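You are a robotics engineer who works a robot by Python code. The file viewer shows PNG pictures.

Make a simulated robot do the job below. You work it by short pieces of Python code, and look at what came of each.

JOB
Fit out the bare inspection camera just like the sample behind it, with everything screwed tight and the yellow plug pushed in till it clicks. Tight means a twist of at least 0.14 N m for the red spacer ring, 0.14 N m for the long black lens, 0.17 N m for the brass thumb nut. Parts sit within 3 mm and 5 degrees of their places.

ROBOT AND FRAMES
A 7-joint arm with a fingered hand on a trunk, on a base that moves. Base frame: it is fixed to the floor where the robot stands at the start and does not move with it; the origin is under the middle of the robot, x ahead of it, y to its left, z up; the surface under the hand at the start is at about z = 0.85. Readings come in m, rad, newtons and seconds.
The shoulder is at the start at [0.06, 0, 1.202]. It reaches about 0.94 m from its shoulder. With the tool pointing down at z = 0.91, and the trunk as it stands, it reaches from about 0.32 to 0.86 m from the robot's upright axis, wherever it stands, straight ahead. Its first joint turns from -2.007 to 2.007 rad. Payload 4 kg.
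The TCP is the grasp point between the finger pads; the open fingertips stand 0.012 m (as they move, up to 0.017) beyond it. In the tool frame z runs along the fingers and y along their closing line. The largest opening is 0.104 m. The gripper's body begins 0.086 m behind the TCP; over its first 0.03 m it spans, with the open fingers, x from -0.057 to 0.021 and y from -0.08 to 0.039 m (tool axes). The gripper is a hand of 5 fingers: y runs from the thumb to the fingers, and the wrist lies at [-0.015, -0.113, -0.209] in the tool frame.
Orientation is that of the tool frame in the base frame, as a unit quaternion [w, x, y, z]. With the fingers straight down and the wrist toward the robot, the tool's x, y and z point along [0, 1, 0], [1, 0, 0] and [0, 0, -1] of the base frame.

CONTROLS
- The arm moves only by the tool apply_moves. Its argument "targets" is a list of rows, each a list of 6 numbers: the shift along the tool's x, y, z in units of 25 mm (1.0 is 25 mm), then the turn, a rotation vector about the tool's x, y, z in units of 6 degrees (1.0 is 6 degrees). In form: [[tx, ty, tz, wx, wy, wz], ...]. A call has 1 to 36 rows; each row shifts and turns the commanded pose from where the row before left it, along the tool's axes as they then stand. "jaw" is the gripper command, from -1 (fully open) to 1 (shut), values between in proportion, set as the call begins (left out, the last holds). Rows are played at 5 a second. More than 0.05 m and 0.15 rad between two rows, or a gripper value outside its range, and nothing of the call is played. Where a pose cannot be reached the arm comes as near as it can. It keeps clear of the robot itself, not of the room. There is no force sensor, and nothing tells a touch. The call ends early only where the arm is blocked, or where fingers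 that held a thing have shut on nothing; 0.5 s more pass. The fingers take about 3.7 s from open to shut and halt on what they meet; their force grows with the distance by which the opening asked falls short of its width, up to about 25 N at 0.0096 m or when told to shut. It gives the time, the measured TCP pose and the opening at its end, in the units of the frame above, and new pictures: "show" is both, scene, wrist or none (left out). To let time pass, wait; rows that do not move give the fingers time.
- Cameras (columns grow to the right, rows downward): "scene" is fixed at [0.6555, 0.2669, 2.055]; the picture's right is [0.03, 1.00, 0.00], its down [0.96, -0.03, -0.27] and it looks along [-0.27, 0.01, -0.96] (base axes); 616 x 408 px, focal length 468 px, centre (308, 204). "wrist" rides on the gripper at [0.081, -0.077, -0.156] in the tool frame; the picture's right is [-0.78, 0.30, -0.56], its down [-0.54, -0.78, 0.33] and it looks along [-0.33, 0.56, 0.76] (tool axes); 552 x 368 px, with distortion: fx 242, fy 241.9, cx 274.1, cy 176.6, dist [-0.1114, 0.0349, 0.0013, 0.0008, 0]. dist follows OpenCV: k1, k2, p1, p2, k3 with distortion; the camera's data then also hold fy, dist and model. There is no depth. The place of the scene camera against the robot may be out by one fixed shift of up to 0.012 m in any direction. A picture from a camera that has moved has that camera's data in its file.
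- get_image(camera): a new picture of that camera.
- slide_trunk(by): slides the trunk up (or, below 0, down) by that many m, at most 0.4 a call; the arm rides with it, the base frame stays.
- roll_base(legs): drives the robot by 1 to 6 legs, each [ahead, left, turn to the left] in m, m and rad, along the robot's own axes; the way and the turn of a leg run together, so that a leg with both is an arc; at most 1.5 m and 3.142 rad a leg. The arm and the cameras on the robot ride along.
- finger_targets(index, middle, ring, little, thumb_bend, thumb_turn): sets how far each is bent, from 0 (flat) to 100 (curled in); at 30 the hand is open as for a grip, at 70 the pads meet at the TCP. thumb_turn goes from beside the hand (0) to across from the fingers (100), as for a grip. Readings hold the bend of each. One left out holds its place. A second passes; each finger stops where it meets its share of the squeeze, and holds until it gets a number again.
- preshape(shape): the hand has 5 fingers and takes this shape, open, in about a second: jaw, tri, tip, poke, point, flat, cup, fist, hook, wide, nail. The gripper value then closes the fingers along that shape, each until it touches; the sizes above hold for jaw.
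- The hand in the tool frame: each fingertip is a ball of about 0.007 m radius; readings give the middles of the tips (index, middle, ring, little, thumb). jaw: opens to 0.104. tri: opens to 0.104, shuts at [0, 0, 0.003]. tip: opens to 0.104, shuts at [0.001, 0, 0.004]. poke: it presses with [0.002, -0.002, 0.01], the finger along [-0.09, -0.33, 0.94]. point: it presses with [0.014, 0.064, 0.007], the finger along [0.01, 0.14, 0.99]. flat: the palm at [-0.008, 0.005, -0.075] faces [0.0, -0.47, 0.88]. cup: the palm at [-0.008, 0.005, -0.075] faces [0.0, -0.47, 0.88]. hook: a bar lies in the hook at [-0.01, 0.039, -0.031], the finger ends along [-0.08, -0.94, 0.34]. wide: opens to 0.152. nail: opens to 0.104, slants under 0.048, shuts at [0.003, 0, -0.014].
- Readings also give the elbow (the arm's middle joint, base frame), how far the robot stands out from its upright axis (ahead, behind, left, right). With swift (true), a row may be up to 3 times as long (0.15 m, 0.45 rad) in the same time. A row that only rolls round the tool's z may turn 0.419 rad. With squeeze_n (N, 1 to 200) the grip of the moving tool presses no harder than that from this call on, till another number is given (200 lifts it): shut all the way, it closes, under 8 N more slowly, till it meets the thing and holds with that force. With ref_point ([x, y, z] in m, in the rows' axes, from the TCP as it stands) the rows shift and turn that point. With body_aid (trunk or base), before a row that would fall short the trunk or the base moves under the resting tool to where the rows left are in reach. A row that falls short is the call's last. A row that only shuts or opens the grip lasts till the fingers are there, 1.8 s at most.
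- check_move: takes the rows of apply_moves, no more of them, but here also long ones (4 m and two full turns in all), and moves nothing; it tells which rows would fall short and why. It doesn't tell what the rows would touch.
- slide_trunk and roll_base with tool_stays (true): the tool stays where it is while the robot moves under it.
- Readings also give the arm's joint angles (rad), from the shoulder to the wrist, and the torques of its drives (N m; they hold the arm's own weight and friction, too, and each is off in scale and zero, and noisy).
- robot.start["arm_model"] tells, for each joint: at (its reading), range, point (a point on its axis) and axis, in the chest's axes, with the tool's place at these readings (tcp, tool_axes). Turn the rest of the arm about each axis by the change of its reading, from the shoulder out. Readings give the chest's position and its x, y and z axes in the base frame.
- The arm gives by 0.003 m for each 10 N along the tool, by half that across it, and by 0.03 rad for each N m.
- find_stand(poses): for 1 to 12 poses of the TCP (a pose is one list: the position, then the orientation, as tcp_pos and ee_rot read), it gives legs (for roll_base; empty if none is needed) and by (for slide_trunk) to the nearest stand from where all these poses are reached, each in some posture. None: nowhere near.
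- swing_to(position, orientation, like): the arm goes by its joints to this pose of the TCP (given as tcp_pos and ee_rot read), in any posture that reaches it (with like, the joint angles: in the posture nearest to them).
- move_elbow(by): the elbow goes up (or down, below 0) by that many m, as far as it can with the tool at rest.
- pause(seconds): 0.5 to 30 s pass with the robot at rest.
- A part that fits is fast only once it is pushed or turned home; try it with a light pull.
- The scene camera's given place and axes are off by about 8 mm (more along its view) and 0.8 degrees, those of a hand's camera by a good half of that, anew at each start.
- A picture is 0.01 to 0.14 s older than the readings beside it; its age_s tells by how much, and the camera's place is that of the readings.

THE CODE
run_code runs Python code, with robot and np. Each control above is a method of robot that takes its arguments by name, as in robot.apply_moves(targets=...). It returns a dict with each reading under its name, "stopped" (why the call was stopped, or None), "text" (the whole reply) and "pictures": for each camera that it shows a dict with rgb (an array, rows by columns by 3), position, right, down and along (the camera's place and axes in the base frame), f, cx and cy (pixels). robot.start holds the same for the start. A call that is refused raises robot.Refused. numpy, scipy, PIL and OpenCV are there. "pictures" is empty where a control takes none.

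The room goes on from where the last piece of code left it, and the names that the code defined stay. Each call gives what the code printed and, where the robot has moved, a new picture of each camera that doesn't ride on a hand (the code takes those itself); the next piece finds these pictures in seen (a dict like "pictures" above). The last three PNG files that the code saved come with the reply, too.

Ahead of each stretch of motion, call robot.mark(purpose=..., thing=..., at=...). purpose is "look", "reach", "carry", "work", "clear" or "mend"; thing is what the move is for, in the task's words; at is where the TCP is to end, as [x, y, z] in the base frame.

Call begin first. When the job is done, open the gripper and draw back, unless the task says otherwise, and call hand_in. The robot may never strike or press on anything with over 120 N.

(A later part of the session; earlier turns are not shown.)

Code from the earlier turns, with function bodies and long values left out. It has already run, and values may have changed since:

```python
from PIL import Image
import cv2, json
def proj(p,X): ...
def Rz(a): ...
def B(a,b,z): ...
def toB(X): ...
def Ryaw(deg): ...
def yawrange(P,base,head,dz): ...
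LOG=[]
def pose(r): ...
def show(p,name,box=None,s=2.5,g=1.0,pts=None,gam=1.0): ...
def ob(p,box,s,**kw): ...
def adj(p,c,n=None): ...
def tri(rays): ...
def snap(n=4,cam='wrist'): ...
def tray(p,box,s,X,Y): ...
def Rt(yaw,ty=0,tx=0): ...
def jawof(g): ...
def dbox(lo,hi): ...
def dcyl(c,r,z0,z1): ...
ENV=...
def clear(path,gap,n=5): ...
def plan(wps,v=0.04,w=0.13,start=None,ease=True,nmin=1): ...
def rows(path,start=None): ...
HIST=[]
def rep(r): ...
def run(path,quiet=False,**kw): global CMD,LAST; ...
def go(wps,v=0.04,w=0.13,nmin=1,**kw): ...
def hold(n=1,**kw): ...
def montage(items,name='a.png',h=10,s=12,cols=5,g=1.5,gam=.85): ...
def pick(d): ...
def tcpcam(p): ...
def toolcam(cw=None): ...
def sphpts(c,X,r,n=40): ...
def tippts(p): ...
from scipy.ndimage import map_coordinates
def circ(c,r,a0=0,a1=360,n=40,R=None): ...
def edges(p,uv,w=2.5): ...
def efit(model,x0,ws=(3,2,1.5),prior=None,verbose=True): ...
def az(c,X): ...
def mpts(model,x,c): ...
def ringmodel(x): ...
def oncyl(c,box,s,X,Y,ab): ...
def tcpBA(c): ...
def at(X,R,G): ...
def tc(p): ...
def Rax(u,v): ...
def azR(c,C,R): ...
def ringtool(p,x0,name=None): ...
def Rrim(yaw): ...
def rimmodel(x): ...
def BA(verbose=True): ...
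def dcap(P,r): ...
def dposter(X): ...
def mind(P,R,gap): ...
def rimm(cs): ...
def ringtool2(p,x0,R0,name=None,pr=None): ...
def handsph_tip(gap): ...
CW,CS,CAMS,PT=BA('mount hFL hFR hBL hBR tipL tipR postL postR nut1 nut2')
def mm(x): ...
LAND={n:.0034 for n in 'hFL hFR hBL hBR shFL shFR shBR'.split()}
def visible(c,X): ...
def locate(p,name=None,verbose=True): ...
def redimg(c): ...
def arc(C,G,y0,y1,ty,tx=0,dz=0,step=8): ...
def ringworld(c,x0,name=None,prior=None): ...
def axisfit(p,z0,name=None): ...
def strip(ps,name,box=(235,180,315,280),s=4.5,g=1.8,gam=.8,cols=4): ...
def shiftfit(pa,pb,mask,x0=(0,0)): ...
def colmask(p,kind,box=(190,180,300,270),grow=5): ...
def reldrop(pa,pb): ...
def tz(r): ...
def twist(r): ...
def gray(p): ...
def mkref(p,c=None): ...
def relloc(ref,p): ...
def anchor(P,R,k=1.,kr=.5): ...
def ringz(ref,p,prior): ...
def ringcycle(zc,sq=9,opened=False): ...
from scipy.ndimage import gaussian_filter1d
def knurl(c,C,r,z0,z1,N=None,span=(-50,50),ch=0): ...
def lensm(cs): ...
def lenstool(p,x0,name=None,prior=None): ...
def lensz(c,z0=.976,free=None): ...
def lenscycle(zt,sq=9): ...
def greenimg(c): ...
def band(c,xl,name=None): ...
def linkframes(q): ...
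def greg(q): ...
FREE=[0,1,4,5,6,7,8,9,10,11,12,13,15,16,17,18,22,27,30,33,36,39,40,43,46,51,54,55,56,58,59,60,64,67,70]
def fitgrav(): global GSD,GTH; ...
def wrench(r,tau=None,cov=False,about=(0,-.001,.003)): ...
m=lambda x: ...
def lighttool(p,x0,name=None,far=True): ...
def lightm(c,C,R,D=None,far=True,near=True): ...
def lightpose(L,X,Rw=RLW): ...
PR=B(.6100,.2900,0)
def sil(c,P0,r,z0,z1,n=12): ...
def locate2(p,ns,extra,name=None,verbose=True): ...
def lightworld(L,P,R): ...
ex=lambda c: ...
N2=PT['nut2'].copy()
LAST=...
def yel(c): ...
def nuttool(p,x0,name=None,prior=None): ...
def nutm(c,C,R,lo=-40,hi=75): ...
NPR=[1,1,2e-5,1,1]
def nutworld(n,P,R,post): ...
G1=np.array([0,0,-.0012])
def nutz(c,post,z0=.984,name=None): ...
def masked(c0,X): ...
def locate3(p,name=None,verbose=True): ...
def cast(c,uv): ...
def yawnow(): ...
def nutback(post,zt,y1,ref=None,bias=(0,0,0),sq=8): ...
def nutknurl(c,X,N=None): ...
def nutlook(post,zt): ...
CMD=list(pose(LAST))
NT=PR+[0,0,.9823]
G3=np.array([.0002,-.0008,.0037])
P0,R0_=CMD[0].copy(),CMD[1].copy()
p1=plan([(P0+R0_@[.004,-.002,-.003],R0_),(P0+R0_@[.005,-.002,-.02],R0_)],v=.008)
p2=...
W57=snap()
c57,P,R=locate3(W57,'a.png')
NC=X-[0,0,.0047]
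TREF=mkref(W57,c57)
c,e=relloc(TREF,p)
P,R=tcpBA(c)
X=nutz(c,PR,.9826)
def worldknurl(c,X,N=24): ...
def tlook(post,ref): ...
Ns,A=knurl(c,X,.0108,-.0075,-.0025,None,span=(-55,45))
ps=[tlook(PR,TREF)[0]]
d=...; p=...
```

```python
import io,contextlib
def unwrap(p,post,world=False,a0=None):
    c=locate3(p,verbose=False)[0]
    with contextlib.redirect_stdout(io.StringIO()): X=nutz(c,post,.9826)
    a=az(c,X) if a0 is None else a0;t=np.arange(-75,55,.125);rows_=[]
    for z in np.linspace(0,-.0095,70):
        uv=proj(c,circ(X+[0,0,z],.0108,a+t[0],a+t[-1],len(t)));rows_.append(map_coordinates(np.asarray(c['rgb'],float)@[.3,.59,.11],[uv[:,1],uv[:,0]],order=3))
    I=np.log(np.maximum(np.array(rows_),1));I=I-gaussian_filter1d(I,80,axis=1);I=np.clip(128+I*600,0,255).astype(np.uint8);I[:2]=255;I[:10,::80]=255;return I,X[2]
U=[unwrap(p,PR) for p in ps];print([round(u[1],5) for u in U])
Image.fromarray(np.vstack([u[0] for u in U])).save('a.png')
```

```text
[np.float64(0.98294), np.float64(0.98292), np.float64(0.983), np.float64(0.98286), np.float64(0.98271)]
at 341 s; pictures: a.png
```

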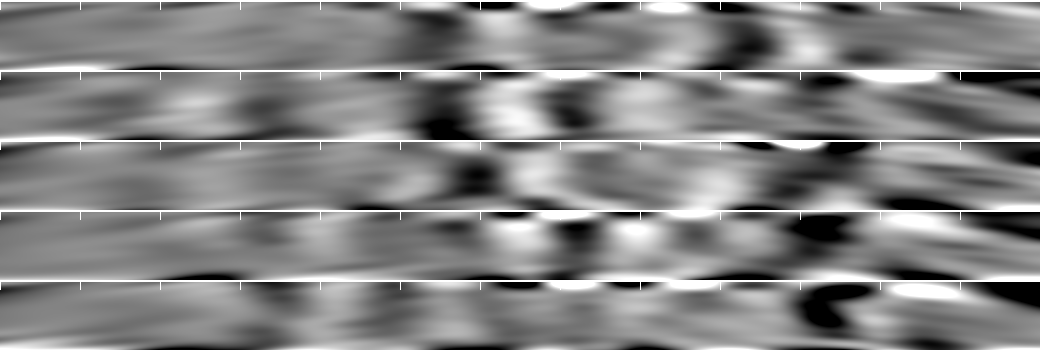

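```python
def polymask(pts,box,s):
    m=np.zeros((368,552),np.uint8);cv2.fillPoly(m,[(np.array(pts)/s+box).astype(np.int32)],1);return m>0
MTH=polymask([(125,300),(150,285),(200,312),(260,320),(270,420),(200,410),(135,385)],(240,185),6)
MIX=polymask([(195,120),(230,60),(270,45),(315,80),(275,130),(240,135)],(240,185),6)
def bendpx(p0,p): return shiftfit(p0,p,MTH).round(1),shiftfit(p0,p,MIX).round(1)
pg=ps[1]
for p in ps[2:]: print(bendpx(pg,p))
G3=np.array([-.0003,-.0011,.0035]);ps2=[]
clear(arc(NC,G3,-8,-48,35),.02,3)
for y in(-22,-35,-48):
    run(arc(NC,G3,yawnow(),y,35,step=5),quiet=True);p,d=tlook(PR,TREF);ps2.append(p);bt=bendpx(pg,p);print(bt,unwrap(p,PR)[1])
    if abs(d[0])>.003 or LAST['finger_gap']<.011 or LAST['stopped'] or bt[0][0]-bt[1][0]>2.5: break
strip([pg]+ps2,'a.png',box=(240,185,310,265),s=5,cols=4)
```

```text
(array([0.7, 0.1]), array([ 0.4, -0. ]))
(array([-0.4, -0.7]), array([0.9, 0.3]))
(array([-0.7, -0.3]), array([1. , 0.1]))
  clear ears (0.0026, 5, [0.0, -0.017, 0.004])
  clear light (0.0051, 5, [0.0, -0.017, 0.004])
  clear studR (0.0063, 5, [0.0, -0.017, 0.004])
yaw -22.0 nut-pinch [1.5 0.7 0.4] knurl [8.3  5.29] [ 4.    -0.4    0.7    0.135  0.001  0.174] gap 0.0137 [[0.0009, 0.0125, 0.0043], [0.0006, -0.0168, 0.0026]]
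(array([-0.7, -0.5]), array([2. , 1.1])) 0.9827357909738732
yaw -34.9 nut-pinch [1.2 0.9 0.4] knurl [10.91  4.41] [ 4.6   -0.2    1.     0.075 -0.004  0.14 ] gap 0.0137 [[0.0009, 0.0125, 0.0043], [0.0006, -0.0168, 0.0026]]
(array([-0.7,  0.6]), array([2.2, 1.2])) 0.9827288734407821
yaw -47.9 nut-pinch [1.3 0.9 0.6] knurl [12.8   6.49] [ 3.2   -1.1    0.8    0.012 -0.004  0.106] gap 0.0138 [[0.0009, 0.0125, 0.0043], [0.0006, -0.0168, 0.0026]]
(array([-0.7,  0.3]), array([2.2, 1.1])) 0.9826448294551463
at 345 s; pictures: scene, a.png
```

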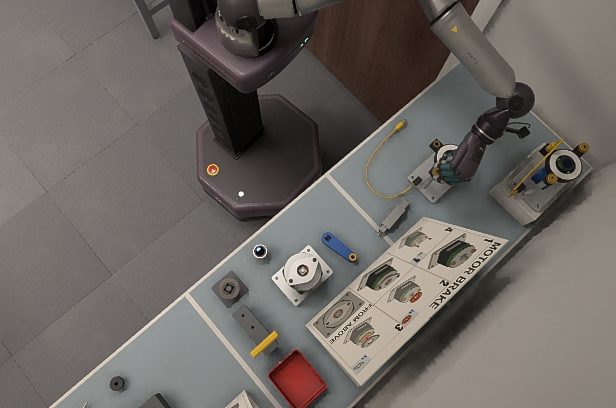

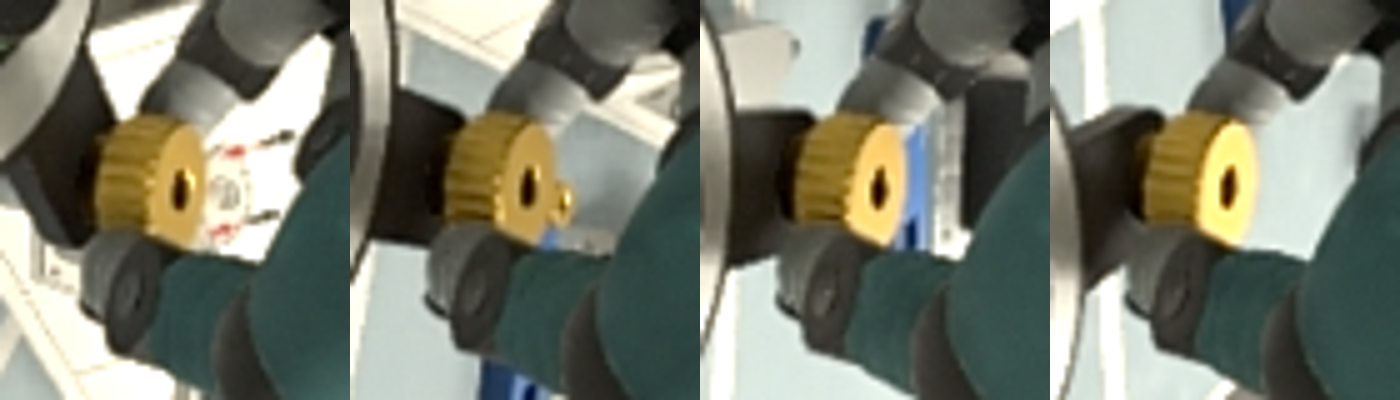

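```python
def worldknurl(c,X,N=24): 
    global KN;KN=np.round(knurl(c,X,.0108,-.0075,-.0025,N,span=(-55,25),ch=0),2);return KN
def recentre(d,k=.8): CMD[0]=CMD[0]-k*(Rt(yawnow())@d)
G3=np.array([0,-.0008,.0036]);NC=PR+[0,0,.978]
pp=arc(NC,G3,-48,70,35,step=8.4);clear(pp,.032,3)
run([tuple(CMD)]+pp,jaw=jawof(.032),quiet=True);FREE.append(len(HIST)-1)
p,d=tlook(PR,None);recentre(d)
run([at(NC,Rt(70,35),G3)]*4,jaw=1,squeeze_n=12,quiet=True);pg,d=tlook(PR,None);ps=[pg];kp=KN
for y in(47.5,25,2.5,-20,-42.5):
    run(arc(NC,G3,yawnow(),y,35,step=8),quiet=True);p,d=tlook(PR,None);ps.append(p);bt=bendpx(pg,p);dk=(KN[0]-kp[0]+7.5)%15-7.5;print('    ',bt,'dphase',round(dk,1));good=min(KN[1],kp[1])>3;kp=KN
    if abs(d[0])>.003 or LAST['finger_gap']<.011 or LAST['stopped'] or bt[0][0]-bt[1][0]>2 or (good and abs(dk)<2.5): break
strip(ps,'a.png',box=(240,185,310,265),s=5,cols=3)
```

```text
clear light (0.0027, 15, [0.0, 0.023, 0.004])
  clear ears (0.0027, 15, [0.0, 0.023, 0.004])
  clear lens (0.0044, 15, [0.002, 0.032, -0.007])
yaw 70.1 nut-pinch [-1.3  0.3  0.3] knurl [7.02 5.95] [-0.6    0.5    0.8   -0.066  0.009 -0.029] gap 0.0314 [[-0.0002, 0.0243, 0.0039], [-0.0001, -0.0235, 0.003]]
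yaw 69.9 nut-pinch [0.4 0.2 0.6] knurl [5.95 4.38] [ 1.7   -0.7   -0.3   -0.01  -0.001  0.006] gap 0.0137 [[0.0018, 0.0137, 0.0044], [0.0011, -0.0178, 0.0033]]
yaw 47.6 nut-pinch [ 2.2 -1.2 -0.7] knurl [3.17 9.47] [ 0.4   -0.9   -0.9    0.071 -0.008  0.053] gap 0.0149 [[0.0018, 0.0136, 0.0037], [-0.0001, -0.0182, 0.0032]]
     (array([-0.2,  2.5]), array([0.8, 0.9])) dphase -2.8
yaw 25.3 nut-pinch [ 0.4 -0.4  0.2] knurl [13.47  1.03] [ 1.7   -1.1   -0.9    0.068 -0.004  0.161] gap 0.0148 [[0.0018, 0.0136, 0.0037], [0.0004, -0.0167, 0.0033]]
     (array([-0.2,  1.1]), array([-2.2, -1.6])) dphase -4.7
yaw 2.4 nut-pinch [-0.1 -0.8  0.2] knurl [9.63 0.74] [ 1.7   -2.2   -1.7   -0.009 -0.004  0.163] gap 0.0143 [[0.0018, 0.0136, 0.0037], [0.0003, -0.0182, 0.0029]]
     (array([-0.2,  1.3]), array([-1.2, -0.8])) dphase -3.8
yaw -19.6 nut-pinch [-4.6  0.1  0.5] knurl [14.79  8.16] [-5.8   -3.1   -1.8    0.059  0.005  0.229] gap 0.0149 [[0.0018, 0.0136, 0.0037], [0.0034, -0.0151, 0.0022]]
     (array([-1.4, -2.4]), array([-1.4, -1.1])) dphase 5.2
at 356 s; pictures: scene, a.png
```

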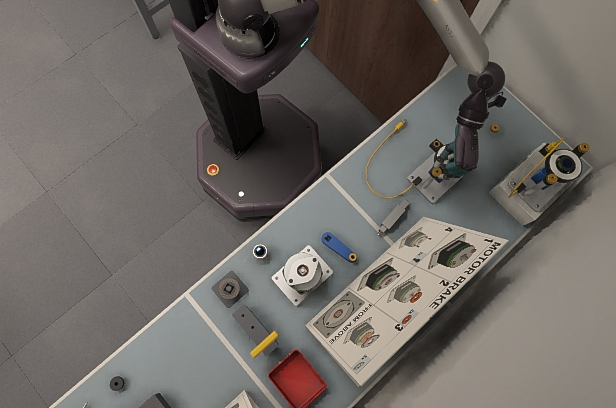

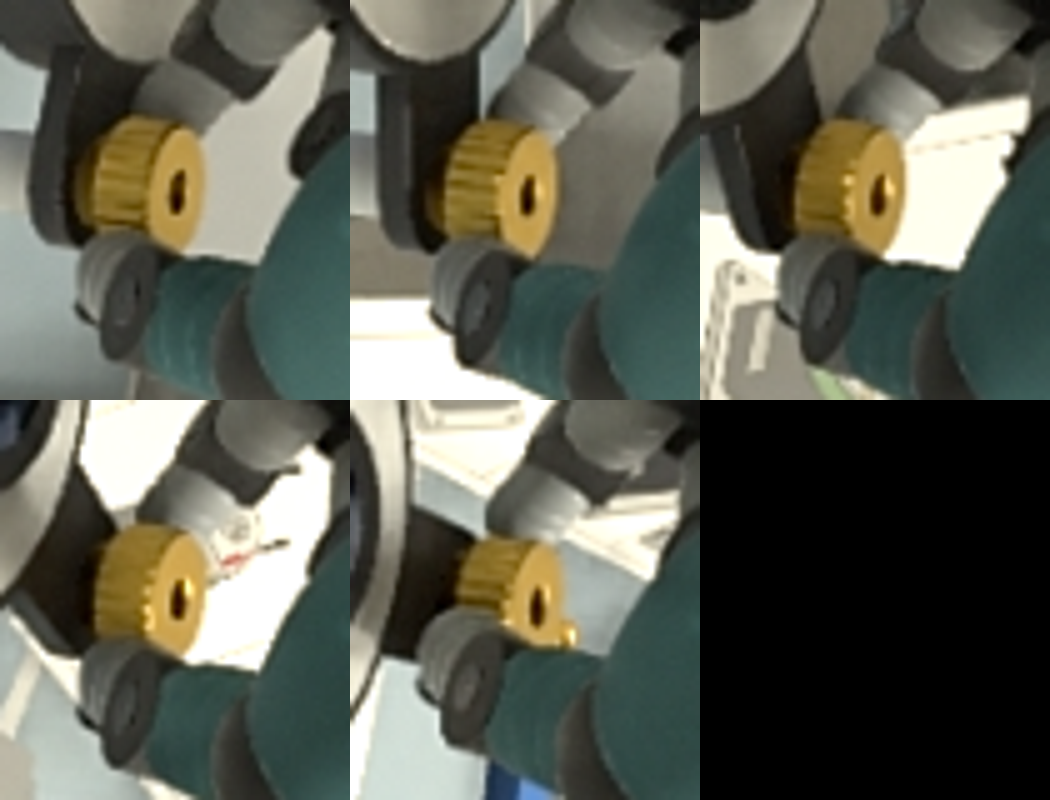

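```python
hold(1,jaw=jawof(.032),quiet=True);FREE.append(len(HIST)-1)
pf,d=tlook(PR,None)
def yawof(p): R=pose(p['r'])[1];return round(float(np.degrees(np.arctan2(*toB(R[:,1])[[1,0]]))),1)
tl=[p for p in LOG[W57['id']:] if 'dist' in p]
def earm(c,post,z):
    a=az(c,post);return [(c,circ(post+[0,0,z],.012,175,250,14))]
ref=mkref(pf,locate3(pf,verbose=False)[0])
for p in tl:
    c=locate3(p,verbose=False)[0]
    print(p['id'],yawof(p),end='');nutz(c,PR,.9826)
    if -26<yawof(p)<-15: print('      rel',end='');cc,e=relloc(ref,p);X=nutz(cc,PR,.9826);print(e,worldknurl(cc,X))
sel=[p for p in tl if yawof(p)>40]
strip(sel,'a.png',box=(235,195,295,250),s=7.5,g=2.2,gam=.6)
```

```text
yaw -19.8 nut-pinch [-0.9  0.5  0.3] knurl [4.9  0.72] [-0.2   -0.3   -0.3    0.007  0.019 -0.024] gap 0.0353 [[0.0, 0.0235, 0.0042], [0.0009, -0.0237, 0.003]]
132 9.8   nut side mm 0.13 z 0.98288 in tool [ 1.7  1.  -2.4]
133 10.2   nut side mm 0.12 z 0.98293 in tool [-2.4 -1.1 -0.9]
134 10.2   nut side mm 0.11 z 0.98294 in tool [-2.4 -1.1 -0.8]
135 10.1   nut side mm 0.04 z 0.98292 in tool [-1.8 -0.8 -1.2]
136 4.4   nut side mm 0.06 z 0.98300 in tool [-2.2 -0.6 -1. ]
137 -1.6   nut side mm 0.07 z 0.98286 in tool [-1.4 -0.4 -0.9]
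138 -7.7   nut side mm -0.09 z 0.98271 in tool [-1.3 -0.1 -0.6]
139 -21.9   nut side mm -0.12 z 0.98274 in tool [-1.6 -0.4 -0.8]
      rel   nut side mm -0.23 z 0.98281 in tool [-1.6 -0.4 -0.8]
0.26763944317718824 [8.36 5.31]
140 -35.0   nut side mm -0.45 z 0.98273 in tool [-1.8 -0.2 -0.7]
141 -48.0   nut side mm -0.41 z 0.98264 in tool [-1.7 -0.2 -0.6]
142 70.0   nut side mm 0.78 z 0.98318 in tool [-3.5 -0.6  0.7]
143 69.9   nut side mm 0.57 z 0.98316 in tool [-2.  -0.6 -0. ]
144 47.5   nut side mm -0.48 z 0.98200 in tool [-1.3 -2.1 -2.1]
145 25.4   nut side mm 0.06 z 0.98283 in tool [-2.2 -1.3 -0.4]
146 2.5   nut side mm -0.01 z 0.98258 in tool [-2.7 -1.6 -0. ]
147 -19.6   nut side mm -0.19 z 0.98274 in tool [-6.2 -0.7  2.8]
      rel   nut side mm -0.27 z 0.98260 in tool [-6.1 -0.7  2.7]
0.12668898203000367 [14.94  8.16]
148 -19.8   nut side mm -0.30 z 0.98270 in tool [-3.2 -0.3  0.5]
      rel   nut side mm -0.30 z 0.98270 in tool [-3.2 -0.3  0.5]
9.552536539558787e-11 [4.9  0.72]
at 358 s; pictures: scene, a.png
```

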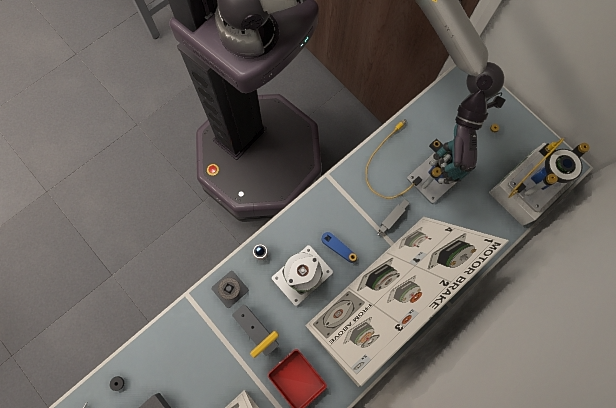

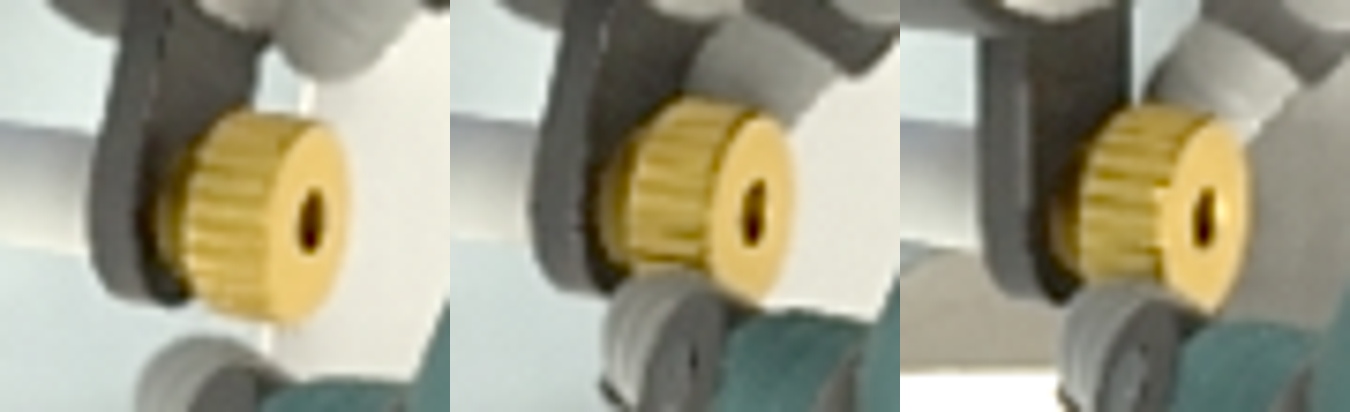

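```python
recentre(d,.7)
run([at(NC,Rt(-16,35),G3),at(NC,Rt(-12,35),G3)],quiet=True);FREE.append(len(HIST)-1);p,d=tlook(PR,None);recentre(d*[1,1,0],.7)
run([at(NC,Rt(-12,35),G3)]*5,jaw=1,squeeze_n=24,quiet=True);pg,d=tlook(PR,None);ps=[pg]
for y in(-18,-24,-30,-36,-42):
    run(arc(NC,G3,yawnow(),y,35,step=3.1),quiet=True);p,d=tlook(PR,None);ps.append(p);bt=bendpx(pg,p);print('    ',bt,LAST['joint torques'])
    if abs(d[0])>.003 or LAST['finger_gap']<.011 or LAST['stopped'] or bt[0][0]-bt[1][0]>5: break
strip(ps,'a.png',box=(240,185,310,265),s=6,cols=3)
Image.fromarray(np.vstack([unwrap(p,PR,a0=95)[0] for p in ps])).save('b.png')
```

```text
yaw -12.0 nut-pinch [ 0.1 -0.9  0.9] knurl [1.06 3.98] [ 0.    -0.6   -0.3   -0.053  0.011 -0.083] gap 0.0351 [[0.0, 0.0235, 0.0042], [-0.0003, -0.0242, 0.003]]
yaw -12.0 nut-pinch [-0.5 -0.8  0.3] knurl [0.49 1.98] [-1.2   -2.1   -0.5   -0.002  0.012 -0.04 ] gap 0.0143 [[0.0013, 0.0122, 0.0035], [0.0004, -0.0176, 0.0027]]
yaw -17.9 nut-pinch [-0.2 -0.6  0.1] knurl [14.56  3.03] [-1.2   -3.    -1.3    0.043 -0.004  0.073] gap 0.0142 [[0.0013, 0.0122, 0.0035], [0.0004, -0.0176, 0.0027]]
     (array([0.7, 0.4]), array([0.3, 0.1])) [-0.59, -16.6, -6.98, -1.68, -0.8, 0.52, -0.03]
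yaw -23.9 nut-pinch [-0.6 -0.7 -0.3] knurl [13.81  4.25] [-0.6   -3.3    0.2    0.069  0.008  0.052] gap 0.0136 [[0.0013, 0.0122, 0.0035], [-0.0012, -0.0171, 0.0022]]
     (array([1.4, 0.6]), array([0.3, 0.1])) [-1.15, -17.4, -6.01, -1.61, -0.48, 0.53, -0.01]
yaw -29.5 nut-pinch [-0.7 -0.4 -0.2] knurl [8.12 3.86] [-1.4   -3.8   -1.4    0.098  0.003  0.197] gap 0.0136 [[0.0013, 0.0122, 0.0035], [-0.0012, -0.0171, 0.0022]]
     (array([1.4, 0.4]), array([0.8, 0.5])) [-1.04, -17.5, -6.71, -1.46, -0.7, 0.95, 0.0]
yaw -35.7 nut-pinch [-0.7 -0.5 -0.1] knurl [3.42 2.84] [-0.8   -2.5   -0.7    0.109  0.001  0.138] gap 0.0135 [[0.0013, 0.0122, 0.0035], [-0.0012, -0.0171, 0.0022]]
     (array([1.3, 0.4]), array([0.8, 0.7])) [-0.78, -18.46, -6.22, -1.91, -0.69, 0.65, 0.01]
yaw -41.5 nut-pinch [-0.9 -0.5 -0. ] knurl [13.7   2.33] [-0.5   -2.8   -1.7    0.09  -0.004  0.284] gap 0.0135 [[0.0013, 0.0122, 0.0035], [-0.0012, -0.0171, 0.0022]]
     (array([0.9, 1.1]), array([1.2, 0.8])) [-1.03, -18.8, -6.47, -2.23, -0.73, 0.86, 0.1]
at 366 s; pictures: scene, a.png, b.png
```

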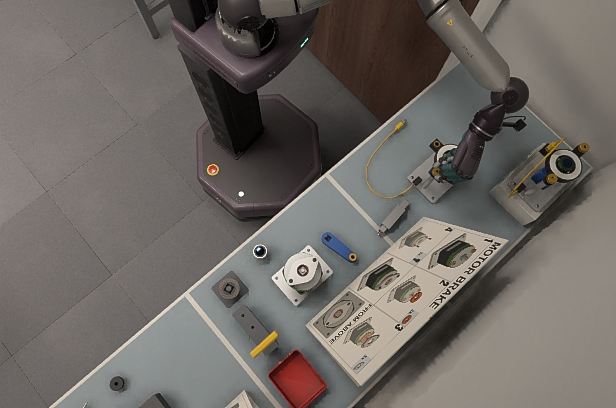

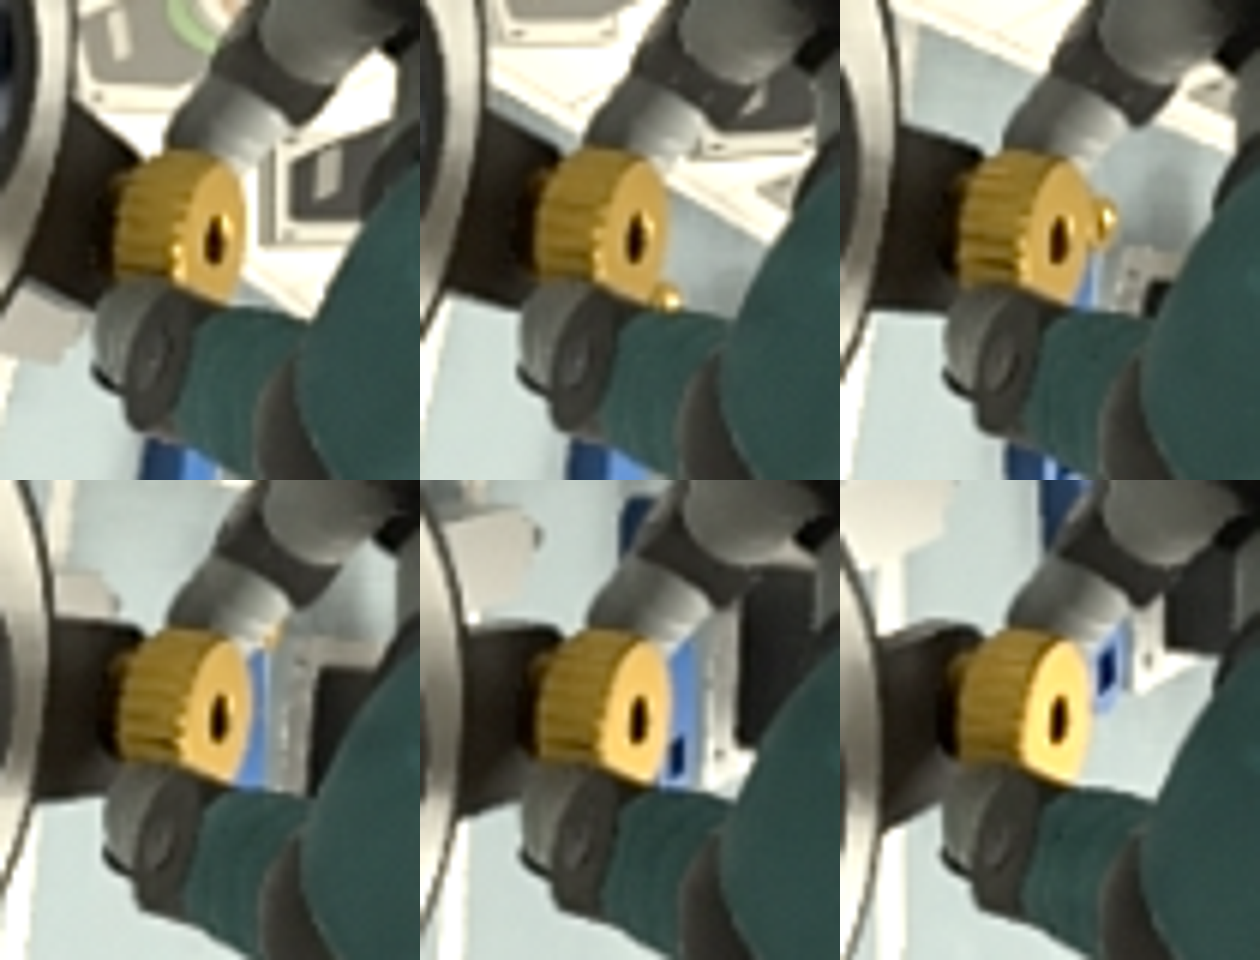

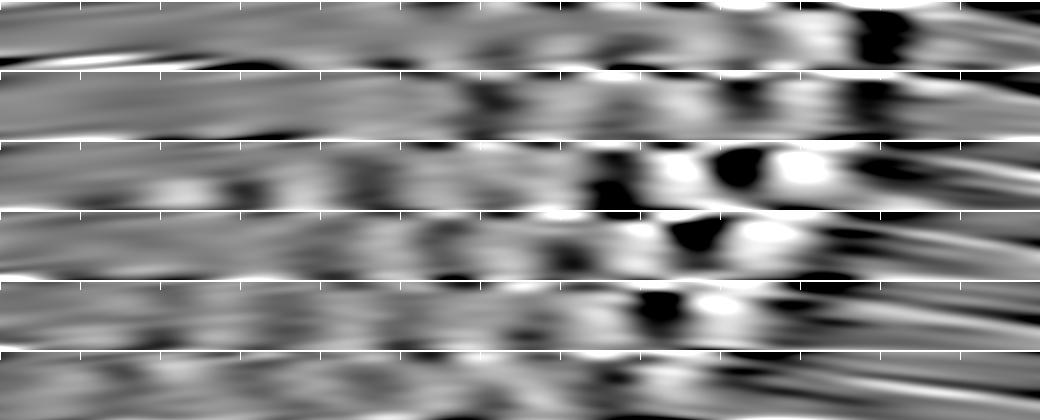

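```python
clear(arc(NC,G3,-42,-62,35),.02,5)
for y in(-48.5,-55,-61.5):
    run(arc(NC,G3,yawnow(),y,35,step=3.3),quiet=True);p,d=tlook(PR,None);ps.append(p);bt=bendpx(pg,p);print('    ',bt,LAST['joint torques'])
    if abs(d[0])>.003 or LAST['finger_gap']<.011 or LAST['stopped'] or bt[0][0]-bt[1][0]>5: break
wrench(LAST,cov=True)
strip(ps[-4:],'a.png',box=(240,185,310,265),s=5,cols=4)
Image.fromarray(np.vstack([unwrap(p,PR,a0=80)[0] for p in ps])).save('b.png')
```

```text
clear ears (0.0027, 3, [0.0, -0.017, 0.004])
  clear light (0.0036, 3, [0.0, -0.017, 0.004])
  clear studR (0.0065, 2, [0.0, -0.017, 0.004])
  clear postR (0.0123, 3, [0.0, -0.017, 0.004])
  clear lens (0.015, 3, [0.0, -0.021, -0.01])
yaw -47.8 nut-pinch [-0.8 -0.3 -0.1] knurl [8.53 6.21] [-1.3   -3.     0.1    0.048 -0.006  0.252] gap 0.0135 [[0.0013, 0.0122, 0.0035], [-0.0012, -0.0171, 0.0022]]
     (array([1.3, 0.3]), array([2. , 1.3])) [-1.03, -18.84, -5.19, -2.03, -0.55, 1.0, 0.1]
yaw -54.6 nut-pinch [-5.8  0.7  1.1] knurl [7.48 1.88] [-13.1    -3.7     1.3     0.024   0.014   0.053] gap 0.0134 [[0.0013, 0.0122, 0.0035], [0.0062, -0.0102, 0.001]]
     (array([-1.7, -8.4]), array([0.9, 1.1])) [-0.46, -17.25, -3.65, 2.51, -1.06, 3.16, -0.42]
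sd [0.4024 0.4277 0.471  0.0884 0.0398 0.0718]
at 368 s; pictures: scene, a.png, b.png
```

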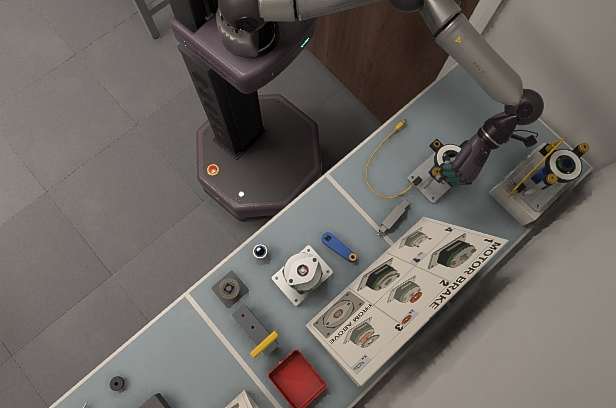

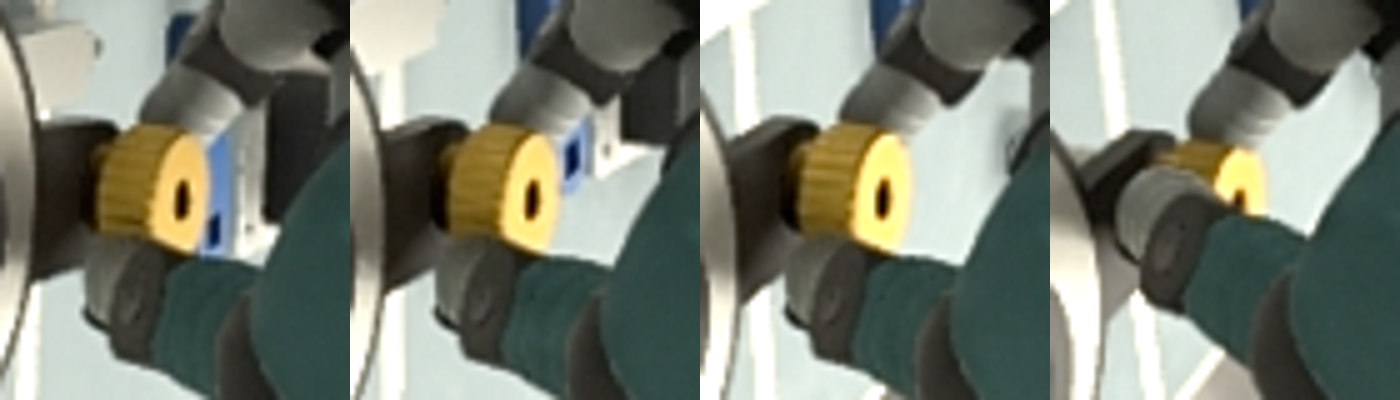

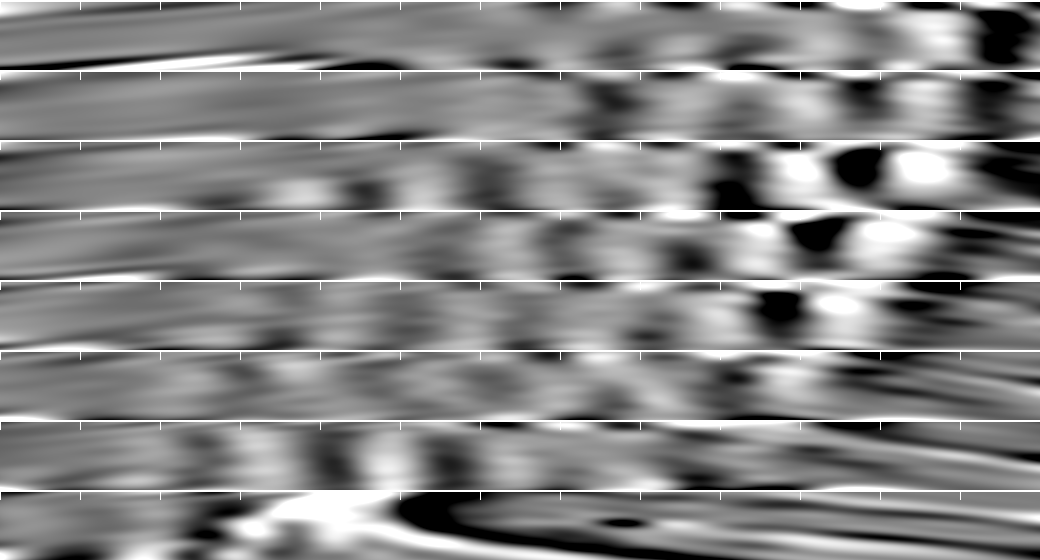

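```python
robot.mark(purpose='clear',thing='brass thumb nut',at=(CMD[0]+[0,0,.04]).tolist())
hold(1,jaw=jawof(.036),quiet=True);FREE.append(len(HIST)-1);p,d=tlook(PR,None);recentre(d);strip([p],'c.png')
ENV['nutR']=dcyl(toB(PR)[:2],.011,.968,.983)
P0=CMD[0].copy()
path=plan([(P0+[0,0,.03],Rt(-50,31)),(B(.60,.40,1.02),Rt(-8,14)),(B(.615,.535,.97),Rt(25,2)),(N2+[0,0,.025],Rt(30))],v=.035);clear(path,.036,5)
clear([(N2,Rt(30))],.036,3)
ck=robot.check_move(targets=rows(path+[(N2,Rt(30))]));print(ck['text'][:30])
```

```text
yaw -54.8 nut-pinch [-0.8  0.7 -0.7] knurl [9.03 3.49] [ 0.3   -0.1   -0.6    0.016  0.001  0.015] gap 0.0373 [[-0.0001, 0.0246, 0.0044], [-0.0009, -0.0263, 0.0034]]
  clear nutR (0.0142, 0, [0.0, -0.025, 0.004])
  clear light (0.0242, 0, [0.0, -0.025, 0.004])
  clear ears (0.0243, 0, [0.0, -0.025, 0.004])
  clear studR (0.0249, 0, [0.0, -0.025, 0.004])
  clear lens (0.0261, 0, [0.0, -0.025, 0.004])
  clear table (0.0044, 0, [0.0, 0.025, 0.004])
  clear ears (0.0683, 0, [-0.015, -0.062, -0.141])
  clear box (0.071, 0, [-0.03, 0.024, -0.057])
every row is in reach
fingerti
at 369 s; pictures: scene, c.png
```

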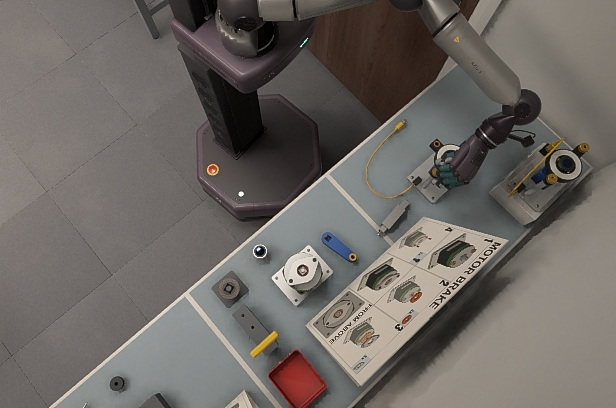

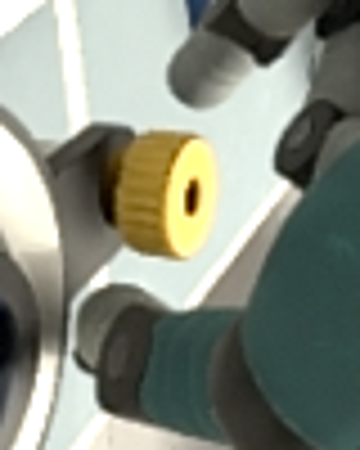

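```python
import inspect
print(len(path), toB(path[0][0]), toB(path[-1][0]))
print({k:LAST[k] for k in LAST if k not in('pictures','text')})
```

```text
16 [0.6123 0.2914 1.0025] [0.62   0.5603 0.8904]
{'stopped': None, 'clock': 369.2, 'tcp_pos': [0.2855, 0.6148, 0.9797], 'ee_rot': [0.184, 0.756, 0.58, -0.242], 'finger_gap': 0.0373, 'shape': 'tip', 'bend': [55.0, 93.0, 97.0, 97.0, 55.0, 100.0], 'fingertips': [[-0.0001, 0.0246, 0.0044], [-0.0075, -0.0041, -0.0472], [-0.0253, -0.0076, -0.0588], [-0.0369, -0.0075, -0.063], [-0.0009, -0.0263, 0.0034]], 'joint angles': [-0.771, 1.484, -1.253, 0.895, 0.445, 1.522, 0.913], 'joint torques': [-0.72, -19.75, -5.95, -2.3, -1.0, 0.18, 0.05], 'elbow': [-0.0463, 0.5145, 1.2279], "joints allow a turn about the tool's z of": [0.524, -2.793], 'trunk travel left (down, up)': [-0.777, 0.213], 'robot x, y, heading': [-0.0744, 0.1185, 0.842], 'stands out': [0.702, 0.276, 0.322, 0.276], 'chest position': [-0.0742, 0.1228, 1.1962], 'chest axes': [[0.6702, 0.7422, -0.002], [-0.7422, 0.6702, -0.0017], [0.0, 0.0026, 1.0]]}
at 369 s; pictures: none, as the robot has not moved
```

```python
for k,(P,R) in enumerate(path): print(k,toB(P).round(4), round(np.degrees(np.arctan2(*toB(R[:,1])[[1,0]]))),round(np.degrees(np.arccos(-R[2,2]))))
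print(G1,G3,NPR,LAND,{k:toB(v).round(4) for k,v in PT.items()})
robot.mark(purpose='reach',thing='brass thumb nut',at=[float(v) for v in N2])
run(path,jaw=jawof(.036),squeeze_n=3)
p=snap(3);c0=adj(p,CW)
ns=[n for n in LAND if visible(c0,PT[n])];print(ns)
show(p,'a.png',g=1.6,pts=np.array([proj(c0,PT[n]) for n in LAND]).reshape(-1,2))
```

```text
0 [0.6123 0.2914 1.0025] -52 33
1 [0.612  0.2931 1.0125] -46 29
2 [0.6105 0.3022 1.0153] -39 27
3 [0.6081 0.3174 1.0173] -33 24
4 [0.6054 0.337  1.0186] -26 22
5 [0.6028 0.3589 1.0195] -20 19
6 [0.6008 0.3815 1.0199] -14 16
7 [0.6    0.403  1.0199] -7 14
8 [0.6012 0.429  1.0166] -1 11
9 [0.6043 0.4599 1.0089] 6 9
10 [0.6083 0.4911 0.9976] 13 7
11 [0.6122 0.5181 0.9838] 19 4
12 [0.6153 0.5365 0.9682] 25 2
13 [0.6174 0.5489 0.9429] 27 1
14 [0.6192 0.5578 0.9076] 29 0
15 [0.62   0.5603 0.8904] 30 0
[ 0.      0.     -0.0012] [ 0.     -0.0008  0.0036] [1, 1, 2e-05, 1, 1] {'hFL': 0.0034, 'hFR': 0.0034, 'hBL': 0.0034, 'hBR': 0.0034, 'shFL': 0.0034, 'shFR': 0.0034, 'shBR': 0.0034, 'nut2': 0.003} {'hFL': array([0.5706, 0.4119, 0.8608]), 'hBL': array([0.6484, 0.4125, 0.8609]), 'hBR': array([0.649 , 0.2846, 0.8607]), 'hFR': array([0.5715, 0.2839, 0.8602]), 'mount': array([0.6099, 0.348 , 0.917 ]), 'tipL': array([0.6092, 0.4059, 0.9776]), 'tipR': array([0.6099, 0.29  , 0.9773]), 'nut1': array([0.4992, 0.5202, 0.8649]), 'plugtip': array([0.4377, 0.3908, 0.8586]), 'plugend': array([0.4404, 0.3468, 0.8662]), 'postL': array([0.6096, 0.406 , 0.9609]), 'postR': array([0.61  , 0.29  , 0.9623]), 'nut2': array([0.62  , 0.5603, 0.8654]), 'red': array([0.6773, 0.4982, 0.8674]), 'snutL': array([0.799, 0.562, 1.053]), 'snutR': array([0.7986, 0.446 , 1.0542]), 'slens': array([0.8   , 0.5062, 1.0437]), 'shFR': array([0.7609, 0.4404, 0.9296]), 'shBR': array([0.8377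, 0.4403, 0.9306]), 'boxFR': array([0.7373, 0.4138, 0.8534]), 'boxFRt': array([0.7379, 0.4122, 0.9181]), 'tabBL': array([0.8804, 0.6873, 0.8506]), 'short': array([ 0.4616, -0.1549,  0.8816]), 'light': array([ 0.5446, -0.4474,  0.867 ]), 'lsock': array([ 0.4924, -0.4372,  0.8648]), 'earA': array([ 0.5575, -0.3921,  0.863 ]), 'mb1': array([ 0.5377, -0.1649,  0.8626]), 'mb2': array([ 0.5358, -0.059 ,  0.8623]), 'mbt1': array([ 0.5732, -0.1502,  0.9534]), 'mbt2': array([ 0.5728, -0.0756,  0.9549]), 'blk1': array([ 0.5538, -0.2874,  0.8867]), 'blk2': array([ 0.5915, -0.2872,  0.8856]), 'lens': array([0.4761, 0.0857, 0.8969]), 'crank': array([0.6249, 0.0116, 0.8736]), 'shFL': array([0.759 , 0.5676, 0.9306]), 'cab1': array([0.7789, 0.3788, 0.9939]), 'cab2': array([0.7696, 0.3984, 0.9527]), 'pBL': array([0.6687, 0.2312, 0.8566]), 'pTL': array([0.8211, 0.2317, 1.1144])}
t 373.0 stop None tcpB [0.6215 0.5607 0.889 ] err mm [ 1.5  0.4 -1.4] rot deg [-0.31  0.19  0.02] gap 0.0362
   tips [[-0.0001, 0.0246, 0.0044], [-0.0075, -0.0041, -0.0472], [0.0003, -0.0263, 0.0035]] q [-0.693, 1.157, -0.325, 1.223, 0.75, 0.195, -0.424] tau [-0.3, -19.98, -1.54, -6.92, 0.07, -0.89, -0.05] cz 1.1974
['hBL', 'shFL']
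at 373 s; pictures: scene, a.png
```

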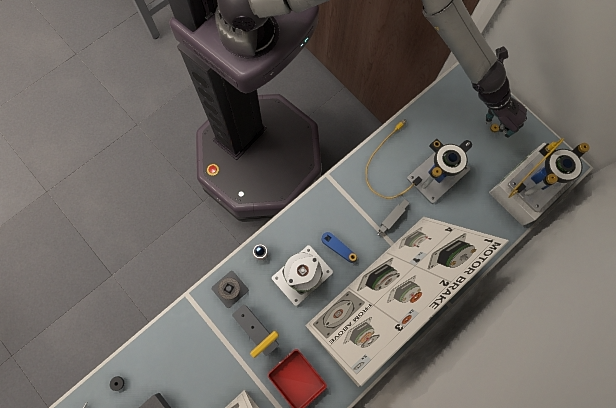

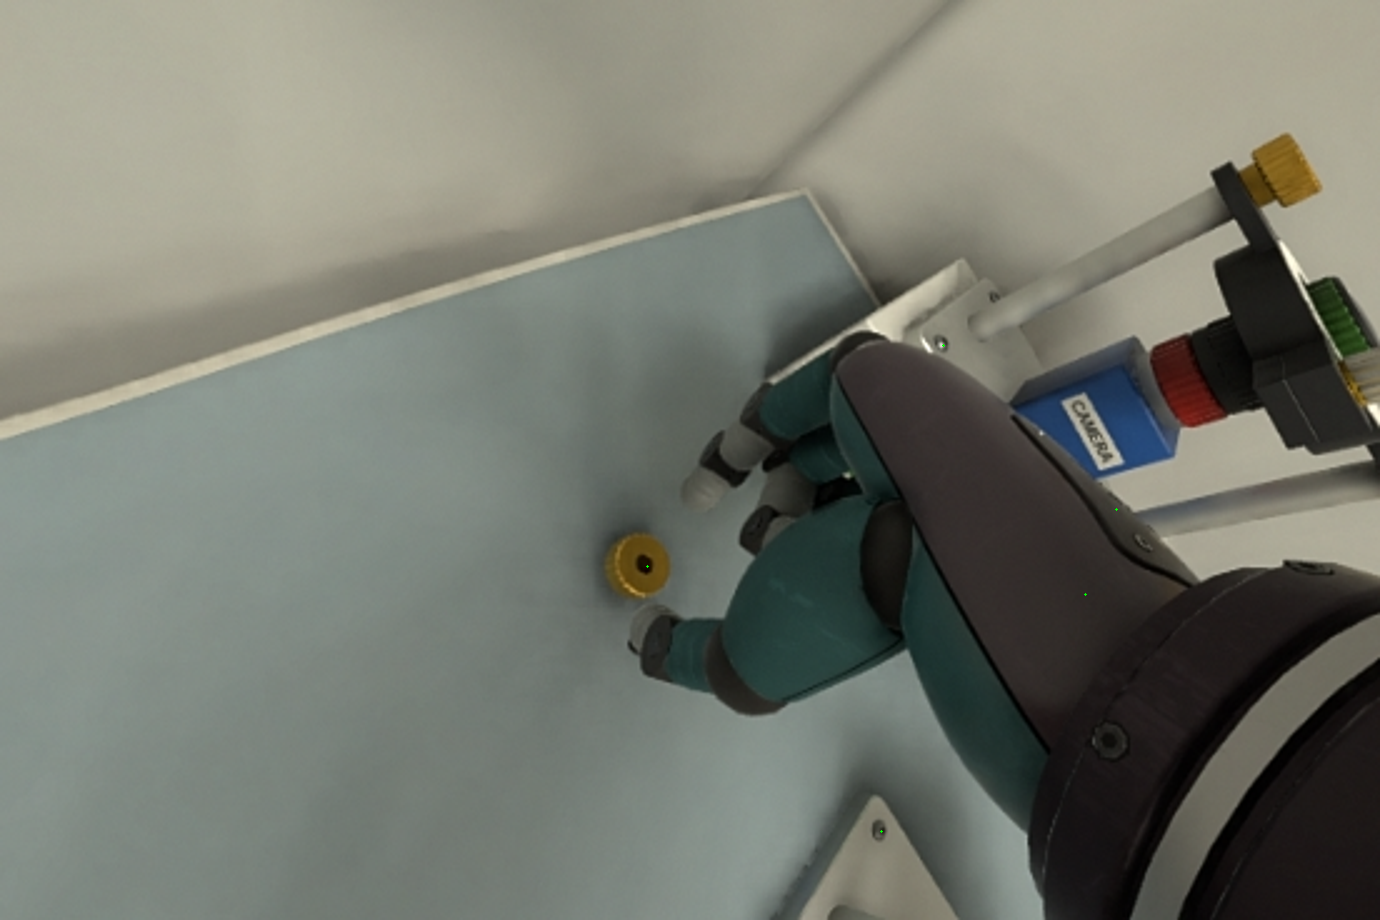

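```python
Rv=Rt(0)
c,P,R=locate2(p,['nut2','hBL','shFL'],lambda c:nutm(c,N2,Rv)[:2],'a.png')
print(toB(P),toB(N2))
anchor(P,R,1,.5)
pg=at(N2,Rt(30),[0,-.0012,-.0012])
pth=plan([pg],v=.012);clear(pth,.036,3)
run(pth)
p=snap(3)
n=nuttool(p,[0,-.0012,-.0012,0,0],'b.png',[1,1,2e-4,1e-3,1e-3])
c,P,R=locate2(p,['nut2','hBL','shFL'],lambda c:nutm(c,N2,Rv)[:2]);print((R.T@(N2-P)*1000).round(1))
```

```text
off cmd mm [ 0.3 -1.3 -1. ] [-0.16  0.17 -0.1 ]
[0.6203 0.559  0.8894] [0.62   0.5603 0.8654]
  clear table (0.0032, 3, [0.0, 0.025, 0.004])
  clear ears (0.0682, 3, [-0.015, -0.062, -0.141])
  clear box (0.0699, 3, [-0.03, 0.024, -0.057])
t 374.3 stop None tcpB [0.6199 0.5618 0.8655] err mm [-1.1  0.9  1.3] rot deg [-0.31  0.19  0.02] gap 0.0362
   tips [[-0.0001, 0.0246, 0.0044], [-0.0075, -0.0041, -0.0472], [0.0003, -0.0263, 0.0035]] q [-0.675, 1.208, -0.293, 1.197, 0.749, 0.159, -0.431] tau [-0.29, -19.91, -1.29, -6.91, 0.08, -0.89, -0.02] cz 1.1974
   nut top mm [-0.2 -0.3 -1.2] axis deg [-0.  0.]
   off cmd mm [-2.3  0.2  2.2] [ 0.13 -0.17  0.26]
[-1.4  0.7  1. ]
at 374 s; pictures: scene, a.png, b.png
```

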